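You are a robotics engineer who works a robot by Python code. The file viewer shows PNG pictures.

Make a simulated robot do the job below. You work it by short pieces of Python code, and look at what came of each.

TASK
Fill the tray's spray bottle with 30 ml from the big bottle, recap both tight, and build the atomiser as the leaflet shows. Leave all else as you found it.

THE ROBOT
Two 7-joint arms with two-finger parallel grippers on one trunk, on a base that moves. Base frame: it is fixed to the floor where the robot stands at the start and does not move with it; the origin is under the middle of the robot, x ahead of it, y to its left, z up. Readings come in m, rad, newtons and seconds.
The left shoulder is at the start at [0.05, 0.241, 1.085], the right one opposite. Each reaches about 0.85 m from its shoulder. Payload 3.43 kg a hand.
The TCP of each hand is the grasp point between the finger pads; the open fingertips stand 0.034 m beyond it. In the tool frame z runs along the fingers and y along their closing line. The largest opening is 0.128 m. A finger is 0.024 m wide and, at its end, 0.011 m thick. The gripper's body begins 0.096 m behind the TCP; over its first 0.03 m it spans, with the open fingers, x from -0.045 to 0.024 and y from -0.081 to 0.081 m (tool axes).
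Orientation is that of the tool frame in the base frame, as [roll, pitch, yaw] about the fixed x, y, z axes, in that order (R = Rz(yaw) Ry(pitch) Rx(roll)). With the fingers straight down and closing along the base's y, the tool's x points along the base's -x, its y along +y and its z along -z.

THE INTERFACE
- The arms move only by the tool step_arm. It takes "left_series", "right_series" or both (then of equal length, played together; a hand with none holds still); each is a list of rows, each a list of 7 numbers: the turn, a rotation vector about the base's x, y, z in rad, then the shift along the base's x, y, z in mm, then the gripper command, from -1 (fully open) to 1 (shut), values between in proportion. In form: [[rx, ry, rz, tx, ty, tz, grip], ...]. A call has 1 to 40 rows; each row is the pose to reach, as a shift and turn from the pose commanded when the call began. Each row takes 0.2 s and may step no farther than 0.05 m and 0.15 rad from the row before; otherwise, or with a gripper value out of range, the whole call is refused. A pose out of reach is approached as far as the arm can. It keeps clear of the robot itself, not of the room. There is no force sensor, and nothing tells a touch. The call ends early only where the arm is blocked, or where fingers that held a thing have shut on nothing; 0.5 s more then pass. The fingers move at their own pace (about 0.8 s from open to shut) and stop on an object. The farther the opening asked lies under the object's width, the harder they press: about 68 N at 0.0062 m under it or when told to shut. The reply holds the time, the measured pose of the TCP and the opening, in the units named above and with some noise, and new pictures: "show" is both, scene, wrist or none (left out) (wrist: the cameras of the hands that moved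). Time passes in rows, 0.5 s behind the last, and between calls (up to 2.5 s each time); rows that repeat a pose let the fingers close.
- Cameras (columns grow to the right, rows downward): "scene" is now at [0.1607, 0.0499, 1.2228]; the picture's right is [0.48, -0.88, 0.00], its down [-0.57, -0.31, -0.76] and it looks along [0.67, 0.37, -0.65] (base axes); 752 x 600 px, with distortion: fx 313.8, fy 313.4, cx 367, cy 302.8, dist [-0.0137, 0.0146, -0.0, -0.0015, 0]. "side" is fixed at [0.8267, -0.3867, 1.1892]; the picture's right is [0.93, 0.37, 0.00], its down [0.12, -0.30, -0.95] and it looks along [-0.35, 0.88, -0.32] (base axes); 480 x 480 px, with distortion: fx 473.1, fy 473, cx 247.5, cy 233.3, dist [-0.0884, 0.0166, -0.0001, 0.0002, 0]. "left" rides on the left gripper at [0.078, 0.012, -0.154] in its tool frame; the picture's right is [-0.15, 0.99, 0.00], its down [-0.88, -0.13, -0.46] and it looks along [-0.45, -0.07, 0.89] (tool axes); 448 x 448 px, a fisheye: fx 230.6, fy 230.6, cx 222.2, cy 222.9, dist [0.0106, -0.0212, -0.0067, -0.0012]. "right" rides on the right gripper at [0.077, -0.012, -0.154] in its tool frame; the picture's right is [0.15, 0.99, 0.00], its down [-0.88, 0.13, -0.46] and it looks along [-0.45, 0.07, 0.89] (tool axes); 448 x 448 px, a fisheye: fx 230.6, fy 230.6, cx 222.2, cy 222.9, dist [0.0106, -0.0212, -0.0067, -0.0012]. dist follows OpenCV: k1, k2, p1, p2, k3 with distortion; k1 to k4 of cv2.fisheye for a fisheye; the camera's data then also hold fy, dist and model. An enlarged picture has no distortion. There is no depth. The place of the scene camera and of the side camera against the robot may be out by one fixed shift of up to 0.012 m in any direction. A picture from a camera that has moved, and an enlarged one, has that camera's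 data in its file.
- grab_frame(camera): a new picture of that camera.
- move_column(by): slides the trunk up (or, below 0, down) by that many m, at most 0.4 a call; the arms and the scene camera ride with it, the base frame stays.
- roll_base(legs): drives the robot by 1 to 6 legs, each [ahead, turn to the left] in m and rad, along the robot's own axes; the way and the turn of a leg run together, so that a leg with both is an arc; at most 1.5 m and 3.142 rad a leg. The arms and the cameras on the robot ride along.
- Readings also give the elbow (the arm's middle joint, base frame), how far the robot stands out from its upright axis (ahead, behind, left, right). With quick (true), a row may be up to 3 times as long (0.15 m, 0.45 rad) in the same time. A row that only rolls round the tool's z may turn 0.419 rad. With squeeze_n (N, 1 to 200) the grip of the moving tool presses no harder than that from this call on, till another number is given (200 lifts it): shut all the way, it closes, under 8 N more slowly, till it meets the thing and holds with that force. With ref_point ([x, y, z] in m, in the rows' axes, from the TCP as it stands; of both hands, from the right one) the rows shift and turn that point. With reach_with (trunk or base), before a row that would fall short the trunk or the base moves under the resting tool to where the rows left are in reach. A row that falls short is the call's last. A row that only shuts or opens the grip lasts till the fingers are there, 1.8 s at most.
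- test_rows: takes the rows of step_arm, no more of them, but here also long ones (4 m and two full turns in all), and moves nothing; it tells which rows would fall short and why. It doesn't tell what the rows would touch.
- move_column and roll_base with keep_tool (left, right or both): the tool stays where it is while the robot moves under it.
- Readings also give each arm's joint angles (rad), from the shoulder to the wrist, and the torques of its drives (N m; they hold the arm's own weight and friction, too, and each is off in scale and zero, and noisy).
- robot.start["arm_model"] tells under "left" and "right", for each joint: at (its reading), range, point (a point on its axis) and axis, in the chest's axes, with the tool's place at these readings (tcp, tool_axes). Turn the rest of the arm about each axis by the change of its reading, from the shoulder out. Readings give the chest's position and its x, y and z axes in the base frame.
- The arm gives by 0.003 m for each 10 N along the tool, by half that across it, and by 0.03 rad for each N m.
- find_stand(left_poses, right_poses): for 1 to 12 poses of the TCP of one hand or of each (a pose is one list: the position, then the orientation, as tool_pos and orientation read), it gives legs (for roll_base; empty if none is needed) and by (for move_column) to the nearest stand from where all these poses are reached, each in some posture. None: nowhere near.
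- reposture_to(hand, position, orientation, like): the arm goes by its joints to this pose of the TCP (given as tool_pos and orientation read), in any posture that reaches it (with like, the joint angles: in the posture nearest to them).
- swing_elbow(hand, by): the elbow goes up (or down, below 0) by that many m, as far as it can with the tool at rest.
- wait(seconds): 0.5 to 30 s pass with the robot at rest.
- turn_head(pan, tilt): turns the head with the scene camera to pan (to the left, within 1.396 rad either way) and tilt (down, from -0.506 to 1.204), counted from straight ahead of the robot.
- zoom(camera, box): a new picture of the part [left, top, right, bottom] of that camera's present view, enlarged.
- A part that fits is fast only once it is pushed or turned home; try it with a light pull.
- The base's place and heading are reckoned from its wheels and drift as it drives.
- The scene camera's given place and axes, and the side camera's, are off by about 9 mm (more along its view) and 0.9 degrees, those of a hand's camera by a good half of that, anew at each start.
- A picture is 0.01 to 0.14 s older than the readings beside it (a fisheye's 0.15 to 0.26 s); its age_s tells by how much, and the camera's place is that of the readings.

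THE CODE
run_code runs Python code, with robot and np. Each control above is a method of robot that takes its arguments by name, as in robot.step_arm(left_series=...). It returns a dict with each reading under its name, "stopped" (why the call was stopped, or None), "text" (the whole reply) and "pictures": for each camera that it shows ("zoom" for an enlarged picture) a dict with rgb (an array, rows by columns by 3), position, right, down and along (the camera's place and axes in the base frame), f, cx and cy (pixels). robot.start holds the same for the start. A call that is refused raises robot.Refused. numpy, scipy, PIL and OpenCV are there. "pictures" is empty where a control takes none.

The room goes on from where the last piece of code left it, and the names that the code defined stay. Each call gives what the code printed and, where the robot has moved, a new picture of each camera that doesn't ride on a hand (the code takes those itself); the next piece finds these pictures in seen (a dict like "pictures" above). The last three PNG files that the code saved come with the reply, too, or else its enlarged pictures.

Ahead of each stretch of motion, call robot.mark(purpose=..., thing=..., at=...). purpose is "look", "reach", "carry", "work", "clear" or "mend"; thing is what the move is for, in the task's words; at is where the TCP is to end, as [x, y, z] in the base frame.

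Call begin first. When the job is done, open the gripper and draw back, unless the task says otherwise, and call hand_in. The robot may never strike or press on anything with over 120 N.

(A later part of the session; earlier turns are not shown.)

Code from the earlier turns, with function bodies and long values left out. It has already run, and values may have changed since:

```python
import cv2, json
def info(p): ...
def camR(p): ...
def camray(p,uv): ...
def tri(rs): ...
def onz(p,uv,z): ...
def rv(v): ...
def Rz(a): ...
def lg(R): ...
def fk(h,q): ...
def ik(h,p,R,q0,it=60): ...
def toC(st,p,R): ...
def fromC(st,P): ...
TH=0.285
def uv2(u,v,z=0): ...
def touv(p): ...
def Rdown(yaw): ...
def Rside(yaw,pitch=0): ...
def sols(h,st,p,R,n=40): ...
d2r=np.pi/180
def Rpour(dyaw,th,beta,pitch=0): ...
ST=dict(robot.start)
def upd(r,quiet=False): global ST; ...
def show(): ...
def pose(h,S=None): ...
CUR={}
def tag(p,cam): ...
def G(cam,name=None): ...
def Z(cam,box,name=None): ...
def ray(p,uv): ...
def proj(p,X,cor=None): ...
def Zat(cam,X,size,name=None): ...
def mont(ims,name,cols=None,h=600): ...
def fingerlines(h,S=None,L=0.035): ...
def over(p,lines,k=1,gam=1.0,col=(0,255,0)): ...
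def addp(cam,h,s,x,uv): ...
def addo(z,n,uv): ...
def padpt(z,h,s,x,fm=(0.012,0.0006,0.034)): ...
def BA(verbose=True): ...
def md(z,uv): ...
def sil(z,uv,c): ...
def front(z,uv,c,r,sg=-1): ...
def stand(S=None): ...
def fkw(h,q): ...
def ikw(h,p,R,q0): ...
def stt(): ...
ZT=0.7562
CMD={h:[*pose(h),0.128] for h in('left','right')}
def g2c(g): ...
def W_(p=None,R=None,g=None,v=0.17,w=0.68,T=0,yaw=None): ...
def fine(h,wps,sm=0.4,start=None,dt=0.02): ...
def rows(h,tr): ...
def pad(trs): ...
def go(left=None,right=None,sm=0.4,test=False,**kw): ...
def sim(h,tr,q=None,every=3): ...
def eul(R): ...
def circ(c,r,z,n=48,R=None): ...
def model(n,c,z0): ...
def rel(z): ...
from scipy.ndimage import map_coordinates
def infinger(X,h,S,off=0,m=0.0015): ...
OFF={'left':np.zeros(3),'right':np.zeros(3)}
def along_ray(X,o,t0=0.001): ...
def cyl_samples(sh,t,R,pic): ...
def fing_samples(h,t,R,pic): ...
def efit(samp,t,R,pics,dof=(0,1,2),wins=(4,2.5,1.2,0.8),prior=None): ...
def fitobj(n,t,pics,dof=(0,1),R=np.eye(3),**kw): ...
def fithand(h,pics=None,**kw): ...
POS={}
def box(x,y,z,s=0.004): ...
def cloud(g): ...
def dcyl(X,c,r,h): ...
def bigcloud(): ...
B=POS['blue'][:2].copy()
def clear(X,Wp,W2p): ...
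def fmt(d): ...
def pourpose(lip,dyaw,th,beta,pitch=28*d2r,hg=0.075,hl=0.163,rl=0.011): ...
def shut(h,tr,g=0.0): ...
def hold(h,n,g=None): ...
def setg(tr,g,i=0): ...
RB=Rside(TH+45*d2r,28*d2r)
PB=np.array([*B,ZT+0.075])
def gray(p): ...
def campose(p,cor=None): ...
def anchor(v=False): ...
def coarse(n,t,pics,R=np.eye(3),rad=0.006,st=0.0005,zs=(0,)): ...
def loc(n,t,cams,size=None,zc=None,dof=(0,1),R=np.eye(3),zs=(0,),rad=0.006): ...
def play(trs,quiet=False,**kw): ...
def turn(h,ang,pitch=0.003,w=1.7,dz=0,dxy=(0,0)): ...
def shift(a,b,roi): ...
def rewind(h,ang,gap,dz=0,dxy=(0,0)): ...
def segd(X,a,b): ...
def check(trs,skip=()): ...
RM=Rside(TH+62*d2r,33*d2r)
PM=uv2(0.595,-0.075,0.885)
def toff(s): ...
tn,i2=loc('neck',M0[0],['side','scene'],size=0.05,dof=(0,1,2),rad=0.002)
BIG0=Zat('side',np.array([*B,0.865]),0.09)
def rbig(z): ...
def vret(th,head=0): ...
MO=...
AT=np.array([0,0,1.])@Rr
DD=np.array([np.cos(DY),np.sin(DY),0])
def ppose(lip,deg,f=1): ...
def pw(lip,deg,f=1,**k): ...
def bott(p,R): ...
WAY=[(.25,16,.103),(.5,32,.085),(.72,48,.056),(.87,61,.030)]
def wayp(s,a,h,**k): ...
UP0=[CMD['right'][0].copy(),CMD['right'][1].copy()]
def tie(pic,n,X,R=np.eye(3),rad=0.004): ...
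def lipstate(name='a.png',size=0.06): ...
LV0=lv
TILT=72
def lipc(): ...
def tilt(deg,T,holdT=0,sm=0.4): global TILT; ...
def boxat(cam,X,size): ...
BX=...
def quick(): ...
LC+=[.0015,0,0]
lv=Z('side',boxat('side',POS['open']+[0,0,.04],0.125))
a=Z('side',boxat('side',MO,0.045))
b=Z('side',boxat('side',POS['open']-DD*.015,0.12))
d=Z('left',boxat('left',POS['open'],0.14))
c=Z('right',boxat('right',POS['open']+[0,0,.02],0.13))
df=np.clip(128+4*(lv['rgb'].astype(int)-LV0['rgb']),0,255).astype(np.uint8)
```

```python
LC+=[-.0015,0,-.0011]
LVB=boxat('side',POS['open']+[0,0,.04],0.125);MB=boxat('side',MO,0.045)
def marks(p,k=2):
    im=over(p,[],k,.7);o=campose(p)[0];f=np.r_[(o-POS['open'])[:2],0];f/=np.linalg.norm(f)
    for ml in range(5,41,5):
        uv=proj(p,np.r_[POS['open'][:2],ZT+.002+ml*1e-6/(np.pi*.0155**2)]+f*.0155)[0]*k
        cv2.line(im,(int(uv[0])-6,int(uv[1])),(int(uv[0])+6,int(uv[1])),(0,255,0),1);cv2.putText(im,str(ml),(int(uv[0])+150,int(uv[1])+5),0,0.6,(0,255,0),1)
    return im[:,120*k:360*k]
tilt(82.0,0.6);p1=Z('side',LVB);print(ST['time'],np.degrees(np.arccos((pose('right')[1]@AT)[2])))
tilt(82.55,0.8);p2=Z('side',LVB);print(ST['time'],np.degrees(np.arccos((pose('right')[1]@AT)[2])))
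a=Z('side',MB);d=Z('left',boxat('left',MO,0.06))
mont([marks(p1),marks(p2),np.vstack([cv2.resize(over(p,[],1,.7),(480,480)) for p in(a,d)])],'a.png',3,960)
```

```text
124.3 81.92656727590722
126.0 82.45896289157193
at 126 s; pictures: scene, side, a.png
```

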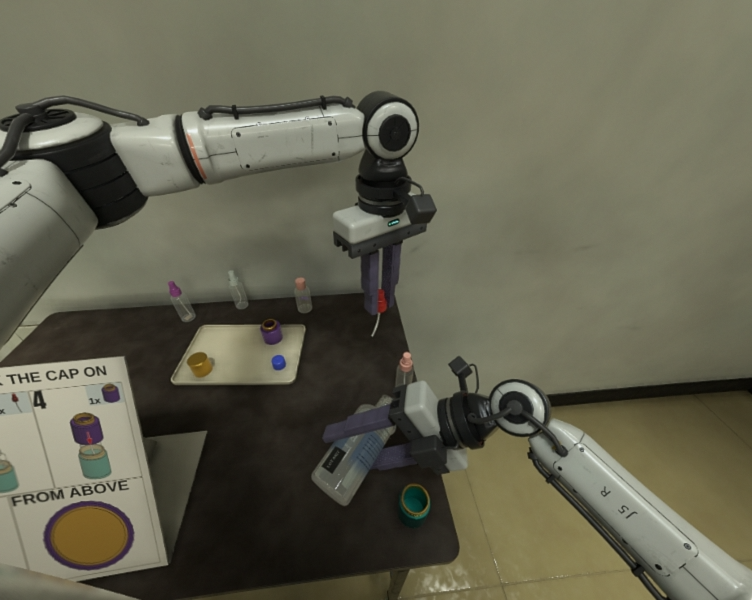

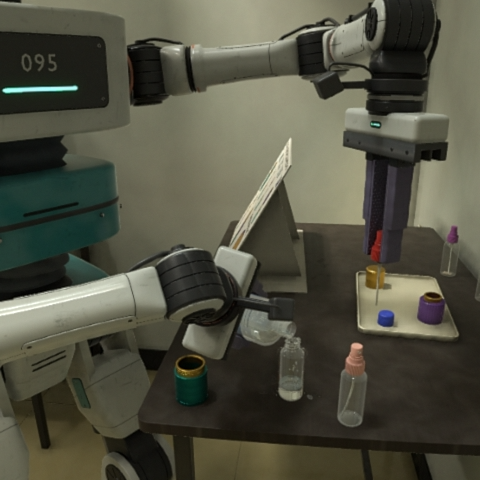

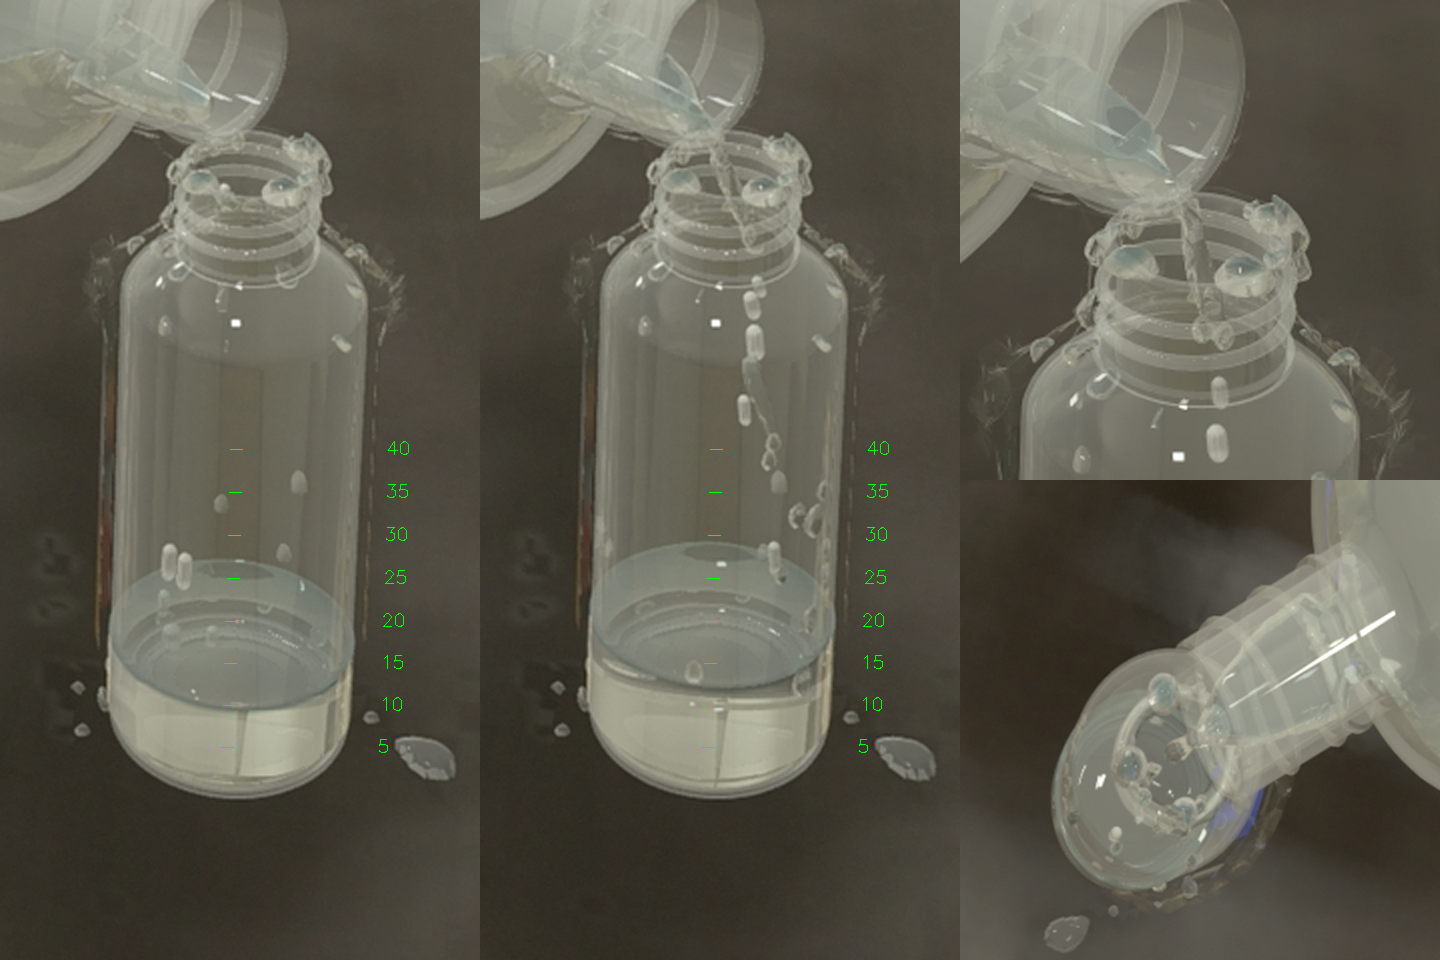

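```python
def level(p,c=None,lo=0.006,hi=0.06):
    c=POS['open'] if c is None else c
    F=cv2.GaussianBlur(p['rgb'].astype(np.float32),(0,0),0.8);bl=(F[...,2]-F[...,0])/(F.sum(-1)+1)
    o=campose(p)[0];ph=np.arctan2(*(o-c)[1::-1]);a=ph+np.linspace(-1.1,1.1,31);zs=np.arange(lo,hi,0.0002);sc=[]
    for z in zs:
        s=0
        for sg in(1,-1):
            uv=proj(p,np.c_[c[0]+.0002+sg*.016*np.cos(a),c[1]+sg*.016*np.sin(a),0*a+ZT+z])
            s+=np.median(sum(map_coordinates(bl,[uv[:,1]-sg*d,uv[:,0]],order=1)-map_coordinates(bl,[uv[:,1]+sg*d,uv[:,0]],order=1) for d in(1,2.5,4)))
        sc.append(s)
    return zs[int(np.argmax(sc))],max(sc)
def vol(z): return (z-0.002)*np.pi*0.0158**2*1e6
l1,l2=level(p1),level(p2);print(l1,l2)
ok=abs(l1[0]-.0146)<.0012 and abs(l2[0]-.0178)<.0012
HIST=[(126.0,vol(l2[0]))];PP=[];done=False
for i in range(12 if ok else 1):
    tilt(TILT+(0.4 if i==0 else 0.2),0.4,sm=0.2);p=Z('side',LVB);z,s=level(p);v=vol(z);PP.append(p)
    HIST.append((ST['time'],v));j=max(0,len(HIST)-3);q=(v-HIST[j][1])/(ST['time']-HIST[j][0]);print(ST['time'],round(TILT,2),round(v,1),round(q,2),round(s,3))
    if v<HIST[-2][1]-1: break
    left=(30-v)/max(q,0.5)-0.7
    if ok and left<1.3:
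        go(right=([W_(T=left)] if left>0.1 else [])+[pw(lipc()+[0,0,.0035],75,T=0.7),pw(lipc()+[0,0,.005],72,T=0.6)],sm=0.2,quiet=True);TILT=72;done=True;break
p=Z('side',LVB);PP.append(p);print('done',done,vol(level(p)[0]))
mont([marks(x) for x in PP],'a.png',5,720)
```

```text
(np.float64(0.014999999999999984), np.float32(0.10750003)) (np.float64(0.018799999999999976), np.float32(0.14093181))
129.7 82.95 19.8 1.78 0.105
131.1 83.15 22.3 1.78 0.141
132.1 83.35 24.9 2.16 0.145
133.0 83.55 28.9 3.47 0.094
done True 29.80215322160188
at 136 s; pictures: scene, side, a.png
```

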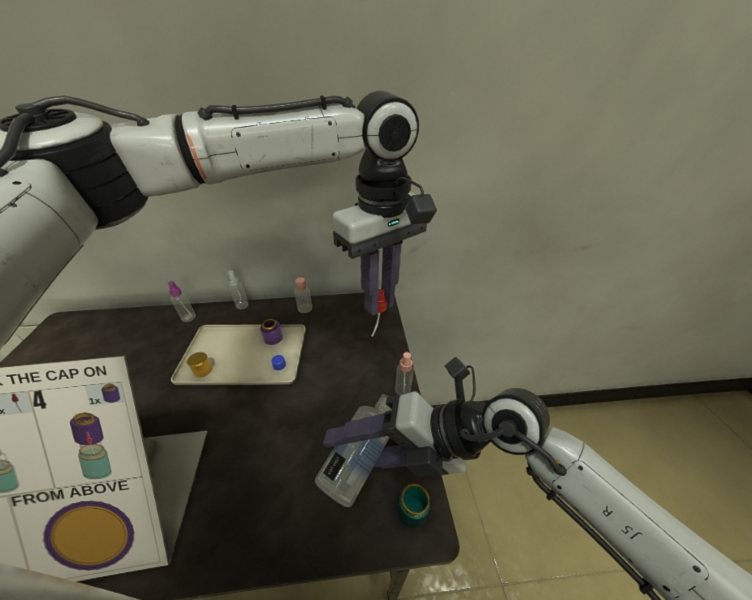

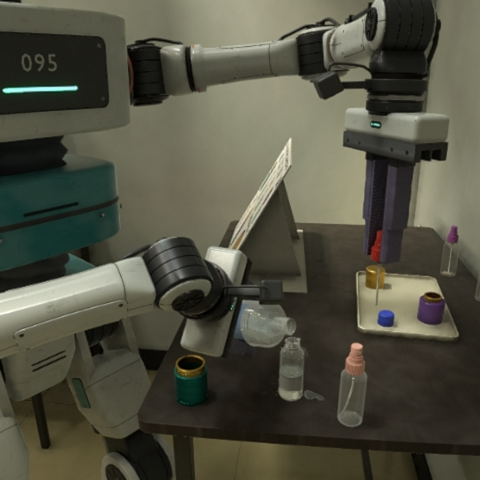

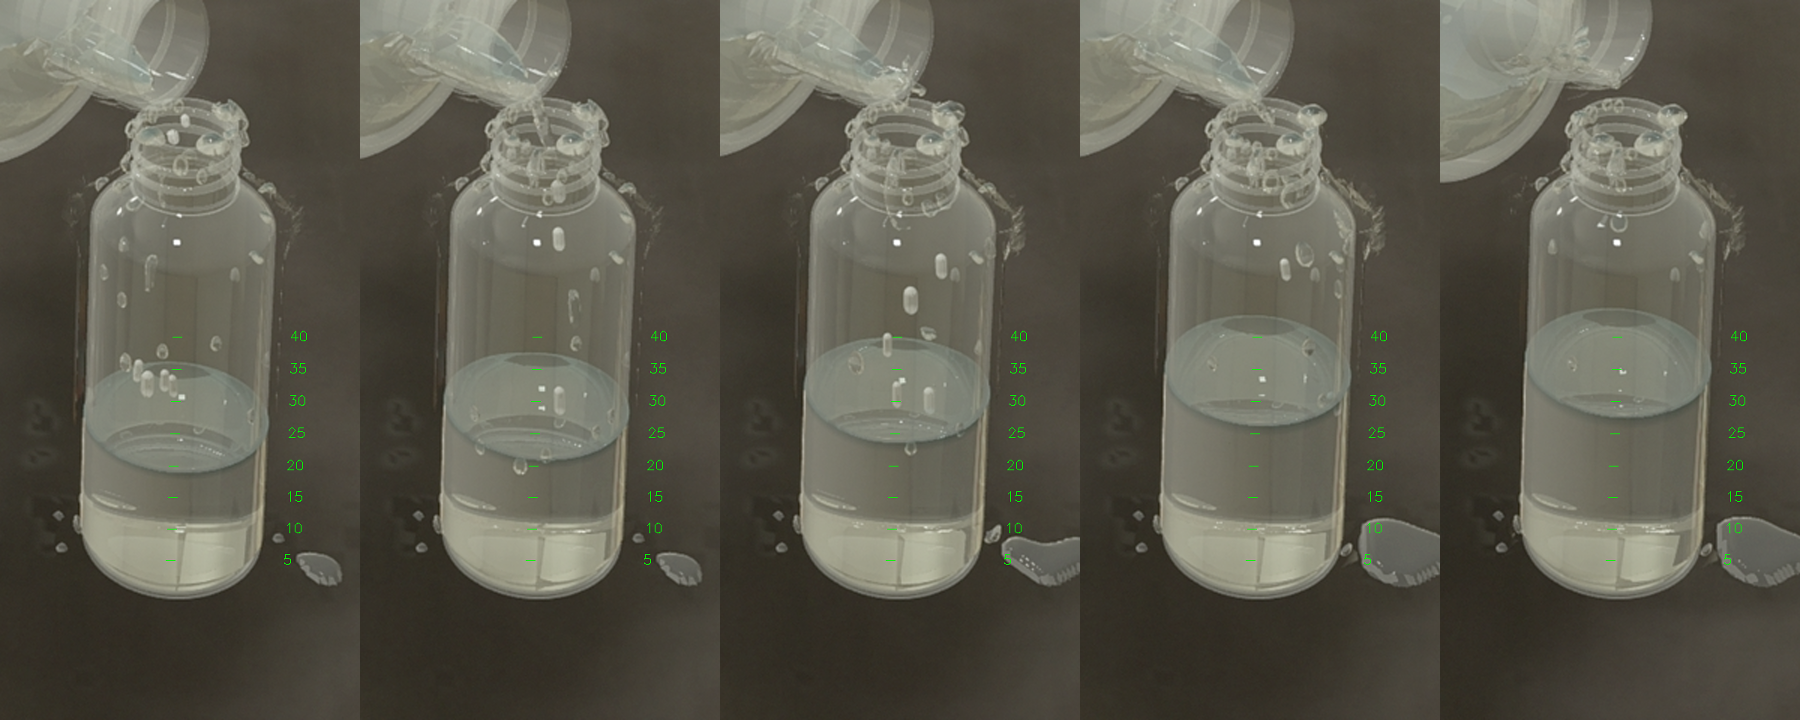

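```python
a=Z('side',boxat('side',POS['open']+[0,0,.03],0.075));b=Z('side',boxat('side',POS['open']+[.02,0,0],0.11));d=Z('left',boxat('left',POS['open']+[.015,0,0],0.11))
print(level(a),vol(level(a)[0]))
mont([over(a,[circ(POS['open']+[.0002,0,0],.016,ZT+level(a)[0])],2,.7),over(b,[circ(POS['open']+[.035,.01,0],.01,ZT)],2,.7)],'a.png',2,960)
mont([over(d,[circ(POS['open']+[.037,.01,0],.01,ZT)],2,.7)],'b.png',1,896)
```

```text
(np.float64(0.038999999999999944), np.float32(0.16870344)) 29.01788603155973
at 136 s; pictures: a.png, b.png
```

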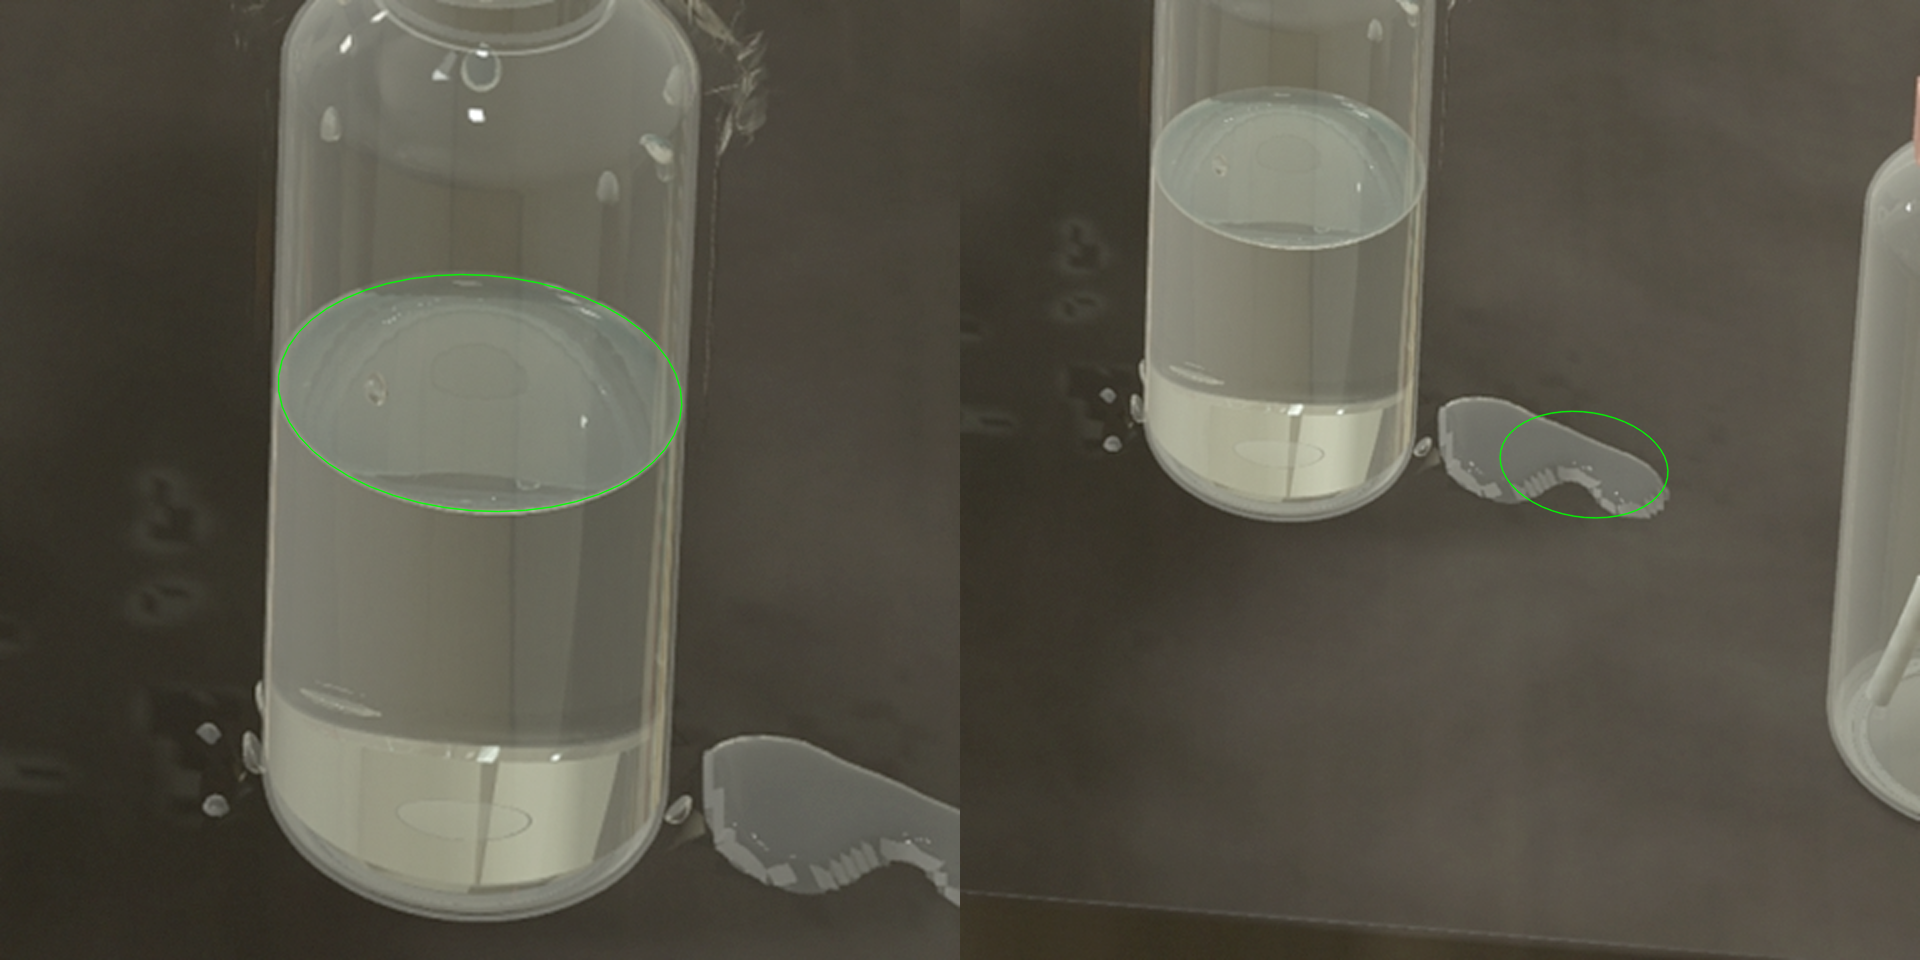

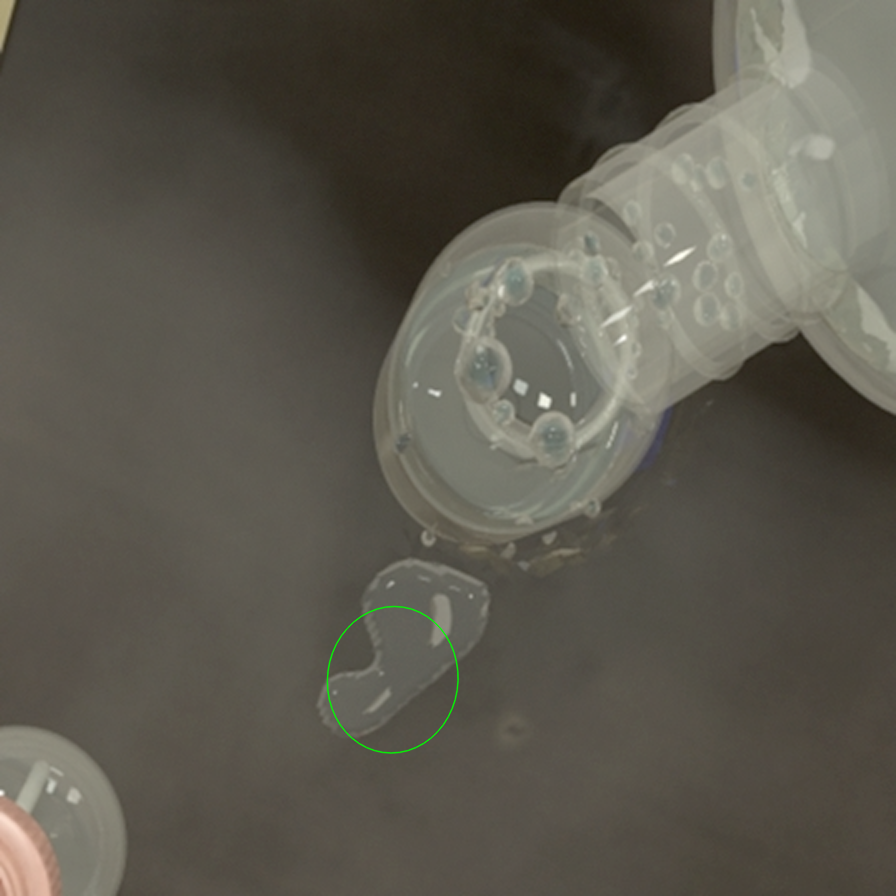

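```python
rp=[wayp(*w,v=.08,w=.3) for w in WAY[::-1]]+[W_(UP0[0]+[0,0,.022],UP0[1],v=.08,w=.3),W_(UP0[0]+[0,0,.004],v=.04),W_(UP0[0],v=.015)]
trs=go(right=rp,sm=0.6,test=True);check(trs,skip=('big','bigneck'))
cl=np.array([(round(bott(p,R)[:,2].min()-ZT,3),float(dcyl(bott(p,R),MO,.0162,.074)),float(dcyl(bott(p,R),MO,.0095,.0883))) for p,R,g in trs['right'][:-7]]).min(0);print(cl)
assert cl.min()>0.004
robot.mark(purpose='carry',thing="big bottle, back to its place",at=UP0[0].tolist())
play(trs)
anchor(True);OFF['right']=np.array([-.002,0,0])
tn2,i2=loc('neck',tn,['side','scene'],size=0.05,dof=(0,1,2),rad=0.003,zs=np.arange(-.002,.003,.0005))
BIG1=Zat('side',np.array([*B,0.865]),0.09)
mont(i2+[over(BIG0,[circ(tn,0.0316,ZT+.0913)],1,.75),over(BIG1,[circ(tn2,0.0316,ZT+.0913-.0098)],1,.75)],'a.png',2,700)
```

```text
{'right': 30} every row is in reach
right 30 q [ 0.74  0.22 -1.52  1.74 -2.63  0.5   0.26] {'lim': 0.235, 'j6': 0.5, 'arm-leaf': 0.344, 'hand-leaf': 0.183, 'table': 0.026, 'teal': 0.023, 'spray': 0.029, 'pink': 0.082, 'purple': 0.265, 'gold': 0.3, 'bluecap': 0.194}
hand-hand 0.1
[0.022 0.009 0.007]
left [0.777  0.1952 1.0005] [ 3.141  0.003 -2.347] gap 0.0225 
  q [ 1.71  0.7  -1.62  1.51  1.67 -1.63  1.92] tau [13.24 -1.18  6.33 -1.24  0.1   0.08  0.01] elb [0.627 0.453 1.219]
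right [0.595  0.243  0.8322] [-3.14  -1.079  1.065] gap 0.0639 
  q [ 0.72  0.22 -1.51  1.74 -2.63  0.51  0.25] tau [ 8.   -4.82  5.7   5.73 -0.16 -1.2   0.14] elb [ 0.367 -0.21   0.953]
t 142.0 base [0.2193, 0.1388, -0.311] chest [0.2148, 0.139, 1.1846]
right err mm [ 1.1 -0.2  1.3] mrad [-2.4  2.2 -4. ]
anchor 62 [-0. -0. -0. -0. -0.  0.] 0.17
neck ['side', 'scene'] [0.5924 0.2425 0.9183] (0.09, [78, 70])
at 142 s; pictures: scene, side, a.png
```

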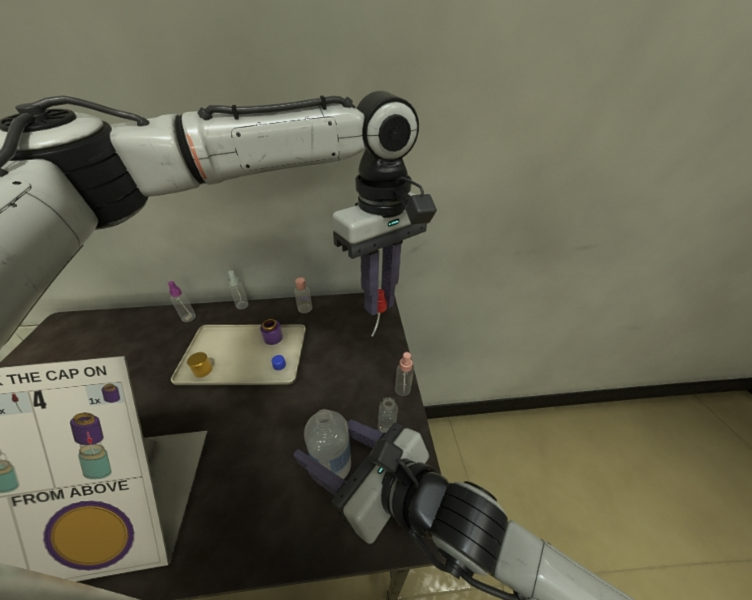

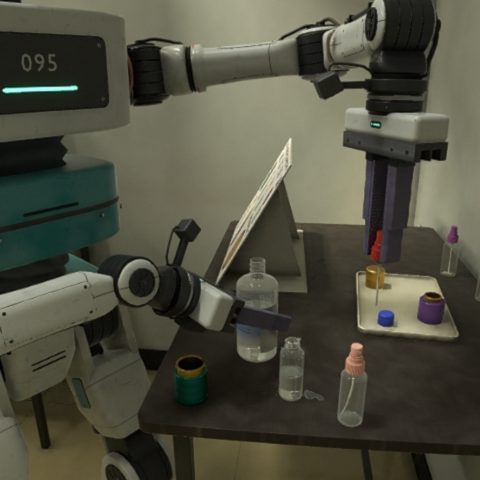

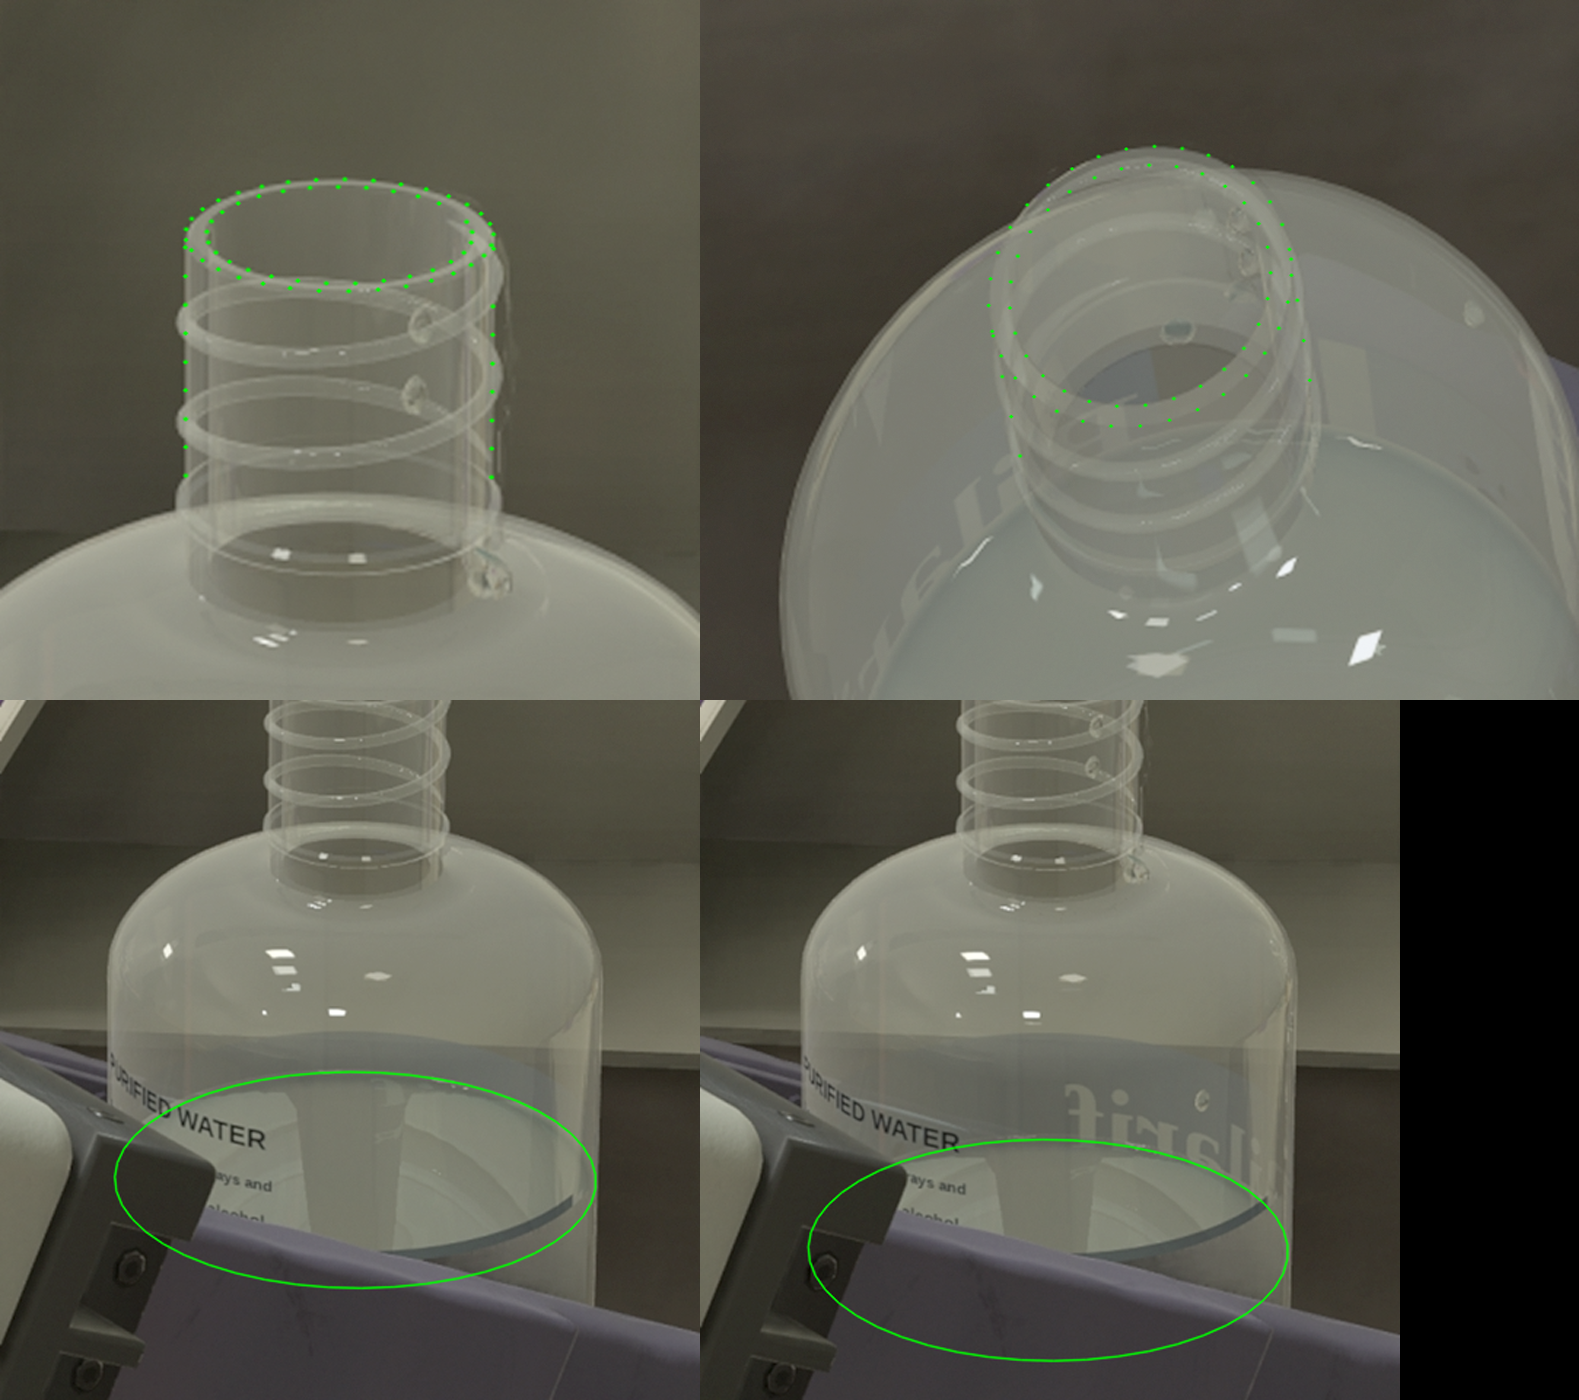

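```python
robot.mark(purpose='clear',thing="big bottle",at=CMD['right'][0].tolist())
play({'right':hold('right',1,0.09)},quiet=True)
RW2=Rside(TH+62*d2r,0.5*d2r);SO=POS['open'][:2]+[.0003,0];PW2=np.array([*SO,ZT+0.0642])-RW2[:,2]*0.016+[.002,0,0]
rp=[W_(PB-RB[:,2]*0.095,v=0.12),W_(PM,RM,v=0.12,w=0.45),W_(PW2-RW2[:,2]*0.06+[0,0,.025],Rside(TH+64*d2r,8*d2r),v=0.12,w=0.45),W_(PW2-RW2[:,2]*0.04,RW2,v=0.08,w=.3),W_(PW2-RW2[:,2]*0.012,v=0.06)]
trs=go(right=rp,test=True);trs['right']=setg(trs['right'],0.056,6);check(trs);sim('right',trs['right'],every=2)
```

```text
{'right': 20} every row is in reach
right 20 q [ 0.67  0.16 -1.15  0.91 -0.61  1.   -2.02] {'lim': 0.242, 'j6': 0.21, 'arm-leaf': 0.349, 'hand-leaf': 0.176, 'table': 0.02, 'teal': 0.031, 'spray': 0.011, 'pink': 0.031, 'big': 0.011, 'bigneck': 0.029, 'purple': 0.267, 'gold': 0.306, 'bluecap': 0.198}
hand-hand 0.156
0 True [ 0.73  0.23 -1.51  1.76 -2.62  0.51  0.25] elb [ 0.37 -0.22  0.96]
2 True [ 0.74  0.35 -1.5   1.91 -2.61  0.55  0.26] elb [ 0.35 -0.25  0.96]
4 True [ 0.78  0.48 -1.5   2.05 -2.55  0.55  0.25] elb [ 0.34 -0.29  0.98]
6 True [ 1.14  0.56 -1.74  1.99 -2.05  0.34 -0.03] elb [ 0.38 -0.32  1.07]
8 True [ 1.23  0.59 -1.75  1.83 -1.17  0.41 -0.91] elb [ 0.38 -0.33  1.09]
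10 True [ 0.98  0.56 -1.49  1.62 -0.93  0.6  -1.34] elb [ 0.36 -0.32  1.03]
12 True [ 0.81  0.44 -1.3   1.34 -0.75  0.8  -1.67] elb [ 0.35 -0.28  0.99]
14 True [ 0.72  0.31 -1.19  1.09 -0.64  0.96 -1.89] elb [ 0.36 -0.24  0.96]
16 True [ 0.67  0.21 -1.14  0.94 -0.6   1.02 -2.01] elb [ 0.36 -0.21  0.95]
18 True [ 0.67  0.16 -1.15  0.91 -0.61  1.   -2.01] elb [ 0.37 -0.2   0.95]
19 True [ 0.67  0.16 -1.15  0.91 -0.61  1.   -2.02] elb [ 0.37 -0.19  0.95]
at 143 s; pictures: scene, side
```

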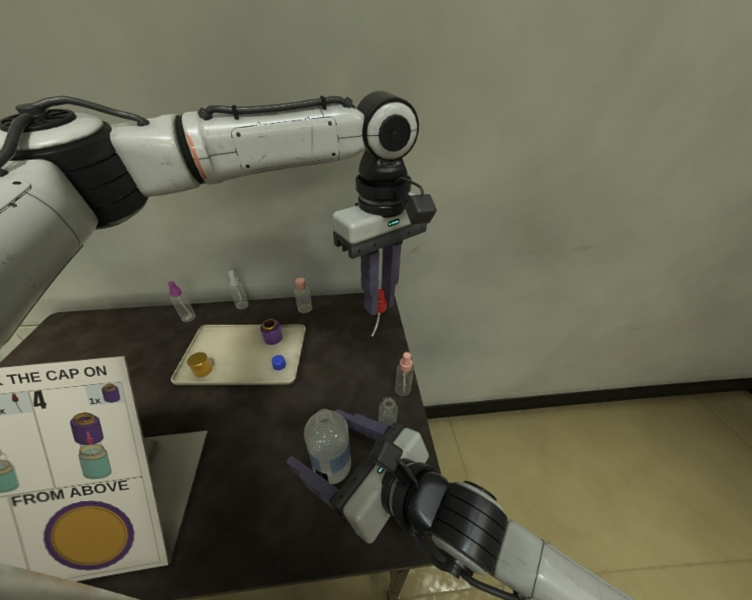

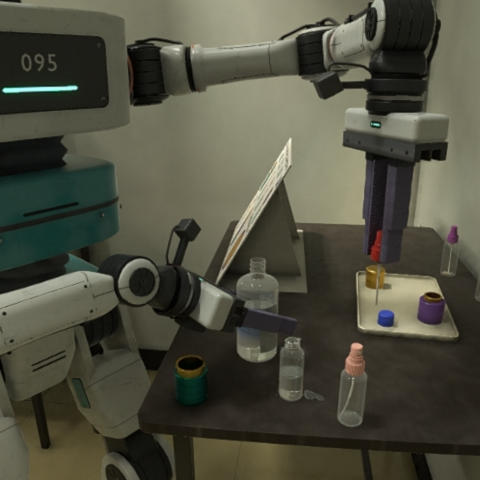

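```python
RM=Rside(TH+63*d2r,37*d2r)
rp[1]=W_(PM,RM,v=0.12,w=0.45)
trs=go(right=rp,test=True);trs['right']=setg(trs['right'],0.056,6);check(trs)
robot.mark(purpose='reach',thing="filled spray bottle",at=PW2.tolist())
play(trs)
anchor();tr_,i4=fithand('right')
t,i1=loc('mouth2',MO,['right'],size=0.1,zc=-0.035);p,R=pose('right');print('mouth in tool',(t-p)@R*1000, 'by fixed',(MO-tr_)@R*1000)
tt,i2=loc('teal',POS['teal'],['side','scene'],dof=(0,1,2),rad=.002);POS['teal']=tt
mont(i4+i1+i2,'a.png',3,500)
```

```text
{'right': 21} every row is in reach
right 21 q [ 0.67  0.16 -1.16  0.91 -0.59  1.   -2.02] {'lim': 0.242, 'j6': 0.304, 'arm-leaf': 0.349, 'hand-leaf': 0.176, 'table': 0.02, 'teal': 0.031, 'spray': 0.011, 'pink': 0.031, 'big': 0.011, 'bigneck': 0.029, 'purple': 0.267, 'gold': 0.306, 'bluecap': 0.198}
hand-hand 0.152
left [0.7769 0.1951 1.0004] [ 3.14   0.003 -2.338] gap 0.0225 
  q [ 1.71  0.7  -1.62  1.51  1.67 -1.63  1.92] tau [12.89 -0.9   6.37 -1.28  0.15  0.07  0.08] elb [0.629 0.455 1.22 ]
right [0.6723 0.1335 0.8208] [-2.792 -1.558  1.015] gap 0.0559 
  q [ 0.65  0.15 -1.11  0.92 -0.66  1.   -1.99] tau [ 9.73 -2.47  3.65  4.48  0.78  0.4   0.16] elb [ 0.363 -0.19   0.944]
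t 147.4 base [0.2193, 0.1388, -0.311] chest [0.2147, 0.1413, 1.1825]
right err mm [0.8 0.3 0.2] mrad [-2.3  5.  -2.5]
right true [0.6705 0.1332 0.82  ] true-read [-1.8 -0.3 -0.8] true-cmd [-1.   0.  -0.6] (0.07, [104, 112])
mouth2 ['right'] [0.6781 0.1632 0.8446] (0.06, [124]) 
mouth in tool [24.122  -0.4931 30.0191] by fixed [24.8902 -0.9543 27.3152]
teal ['side', 'scene'] [0.5488 0.1042 0.7571] (0.16, [64, 187])
at 147 s; pictures: scene, side, a.png
```

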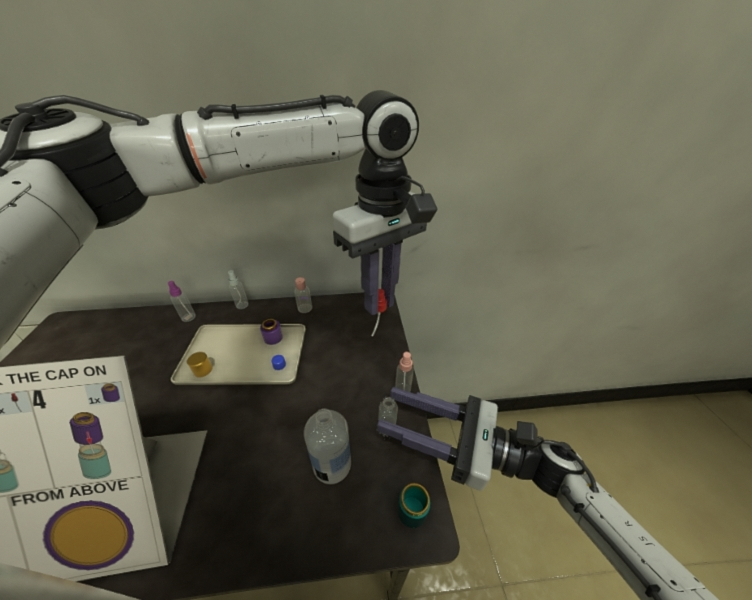

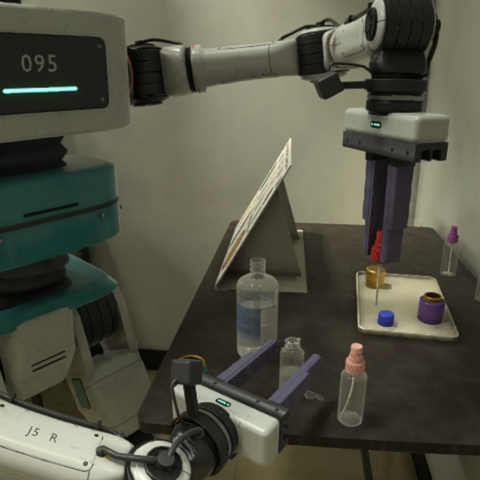

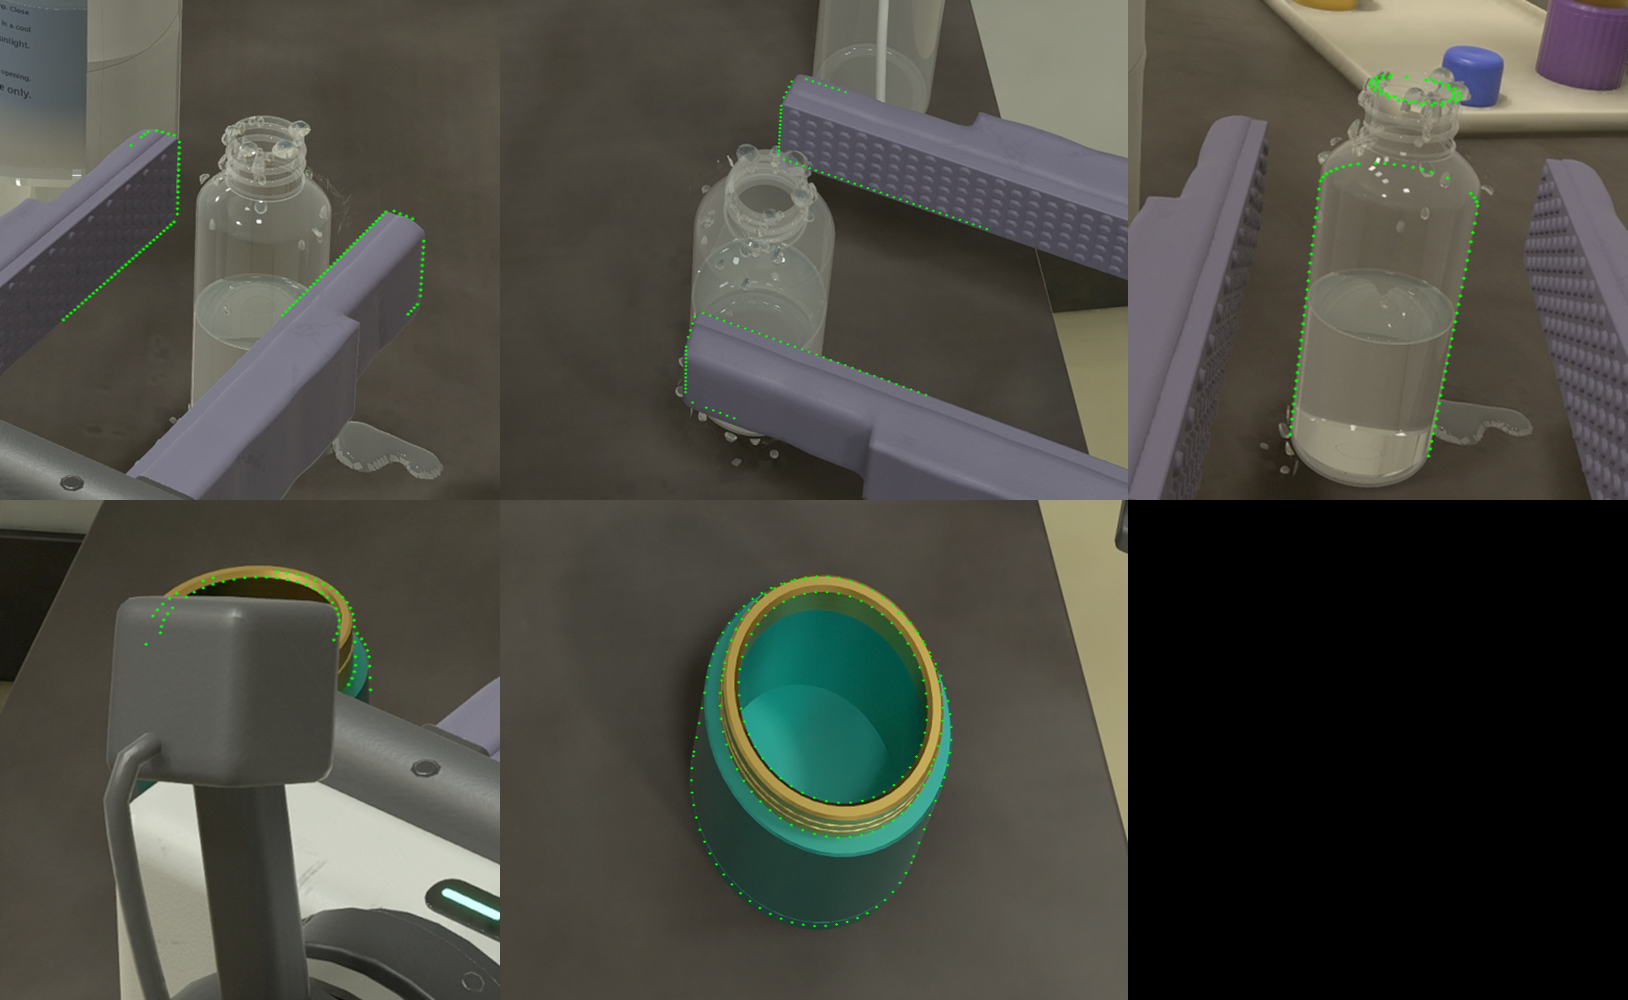

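```python
POS['teal']=np.array([0.5482,0.1044,ZT])
PG=PW2+RW2[:,1]*(-.0007)
play({'right':shut('right',fine('right',[W_(PG,v=0.04)]))},squeeze_n=30)
assert 0.028<ST['right_finger_gap']<0.035
RT=Rside(TH+55*d2r,0.5*d2r);PT=np.array([*POS['teal'][:2],PG[2]])-RT[:,2]*0.016+[.0013,0,0]
rp=[W_(PG+[0,0,.05],v=.08),W_(0.7*PG+0.3*PT+[0,0,.075],v=.08),W_(PT+[0,0,.072],RT,v=.07),W_(PT+[0,0,.0595],v=.03)]
trs=go(right=rp,sm=0.6,test=True);check(trs,skip=('spray',));sim('right',trs['right'])
```

```text
left [0.7769 0.1952 1.0004] [ 3.14   0.003 -2.338] gap 0.0225 
  q [ 1.71  0.7  -1.62  1.51  1.67 -1.63  1.92] tau [12.97 -1.17  6.44 -0.85  0.14  0.09  0.05] elb [0.629 0.455 1.22 ]
right [0.6735 0.1455 0.8212] [-2.825 -1.559  1.048] gap 0.0322 
  q [ 0.65  0.13 -1.11  0.9  -0.66  0.99 -1.99] tau [10.21 -3.56  3.93  4.42  0.85  0.55  0.12] elb [ 0.368 -0.187  0.943]
t 150.2 base [0.2193, 0.1388, -0.311] chest [0.2147, 0.1413, 1.1825]
right err mm [0.3 0.4 0.7] mrad [-1.7  4.1 -2.5]
{'right': 19} every row is in reach
right 19 q [ 0.37  0.67 -1.08  1.79 -0.69  0.6  -1.86] {'lim': 0.536, 'j6': 0.591, 'arm-leaf': 0.502, 'hand-leaf': 0.313, 'table': 0.023, 'teal': 0.022, 'pink': 0.038, 'big': 0.048, 'bigneck': 0.066, 'purple': 0.297, 'gold': 0.376, 'bluecap': 0.237}
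hand-hand 0.113
0 True [ 0.65  0.13 -1.11  0.92 -0.66  0.99 -1.98] elb [ 0.37 -0.19  0.94]
3 True [ 0.67  0.2  -1.13  1.09 -0.68  0.91 -1.88] elb [ 0.36 -0.21  0.95]
6 True [ 0.66  0.34 -1.14  1.33 -0.69  0.81 -1.78] elb [ 0.34 -0.24  0.95]
9 True [ 0.59  0.47 -1.14  1.55 -0.7   0.72 -1.76] elb [ 0.31 -0.27  0.95]
12 True [ 0.49  0.6  -1.12  1.72 -0.7   0.63 -1.79] elb [ 0.27 -0.3   0.95]
15 True [ 0.39  0.68 -1.09  1.81 -0.69  0.59 -1.84] elb [ 0.23 -0.31  0.95]
18 True [ 0.37  0.67 -1.08  1.79 -0.69  0.6  -1.86] elb [ 0.23 -0.3   0.95]
at 150 s; pictures: scene, side
```

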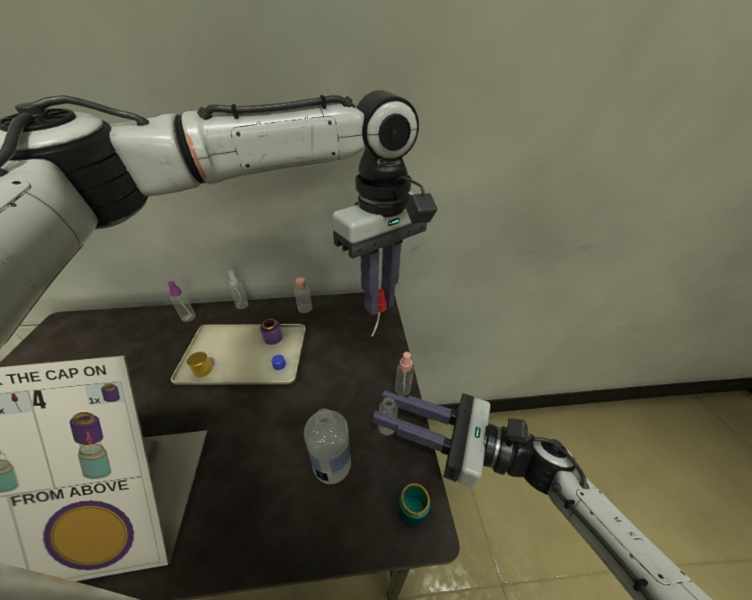

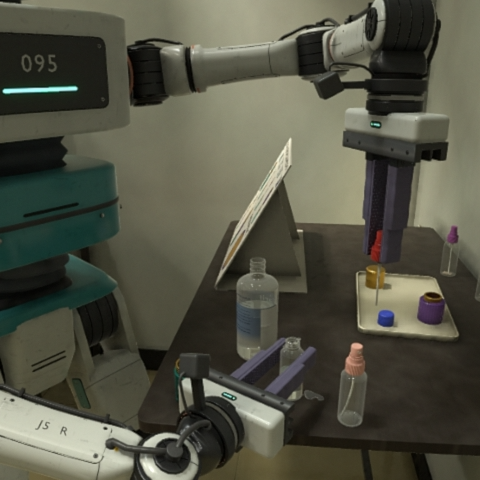

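```python
robot.mark(purpose='carry',thing="filled spray bottle, into the atomiser's base",at=(PT+[0,0,.0045]).tolist())
play(trs)
anchor(True);OFF['right']=np.array([-.002,0,-.0005])
tt,i2=loc('teal',POS['teal'],['side','scene'],dof=(0,1),rad=.002)
p,R=pose('right');b0=p+OFF['right']+R[:,2]*.016-[0,0,.0638]
tb,i0=loc('open',b0,['side','scene'],size=0.11,zc=0.035,dof=(0,1,2,3,4),rad=.003,zs=np.arange(-.002,.002,.0005))
tt2,i3=loc('teal',tt,['right']);tb2,i4=loc('open',tb,['right'],size=0.11,zc=0.03)
print('fixed',(tb-tt)*1000,'hand',(tb2-tt2)*1000)
mont(i0+i4+i2+i3,'a.png',3,600)
```

```text
left [0.777  0.1953 1.0004] [ 3.14   0.003 -2.338] gap 0.0225 
  q [ 1.71  0.7  -1.62  1.51  1.67 -1.63  1.92] tau [12.94 -1.75  6.44 -0.88  0.11  0.11  0.07] elb [0.629 0.455 1.22 ]
right [0.5438 0.0886 0.8793] [-2.894 -1.562  0.995] gap 0.032 
  q [ 0.38  0.67 -1.1   1.79 -0.68  0.6  -1.87] tau [6.04 1.14 4.65 5.79 0.63 0.34 0.18] elb [ 0.232 -0.307  0.95 ]
t 154.2 base [0.2193, 0.1388, -0.311] chest [0.2141, 0.14, 1.1831]
right err mm [-0.6 -0.6 -0.9] mrad [ 0.9  2.  -2.3]
anchor 63 [-0.  -0.2  0.1 -0.3  0.  -0.2] 0.17
teal ['side', 'scene'] [0.5483 0.1042 0.7562] (0.19, [182, 92]) 
open ['side', 'scene'] [0.5478 0.1034 0.8162] (0.14, [70, 41]) ('tilt', array([-0.   ,  0.008]))
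teal ['right'] [0.551  0.1046 0.7562] (0.09, [44]) 
open ['right'] [0.5498 0.1049 0.8162] (0.08, [39]) 
fixed [-0.4998 -0.8091 60.0129] hand [-1.2064  0.2679 60.0129]
at 154 s; pictures: scene, side, a.png
```

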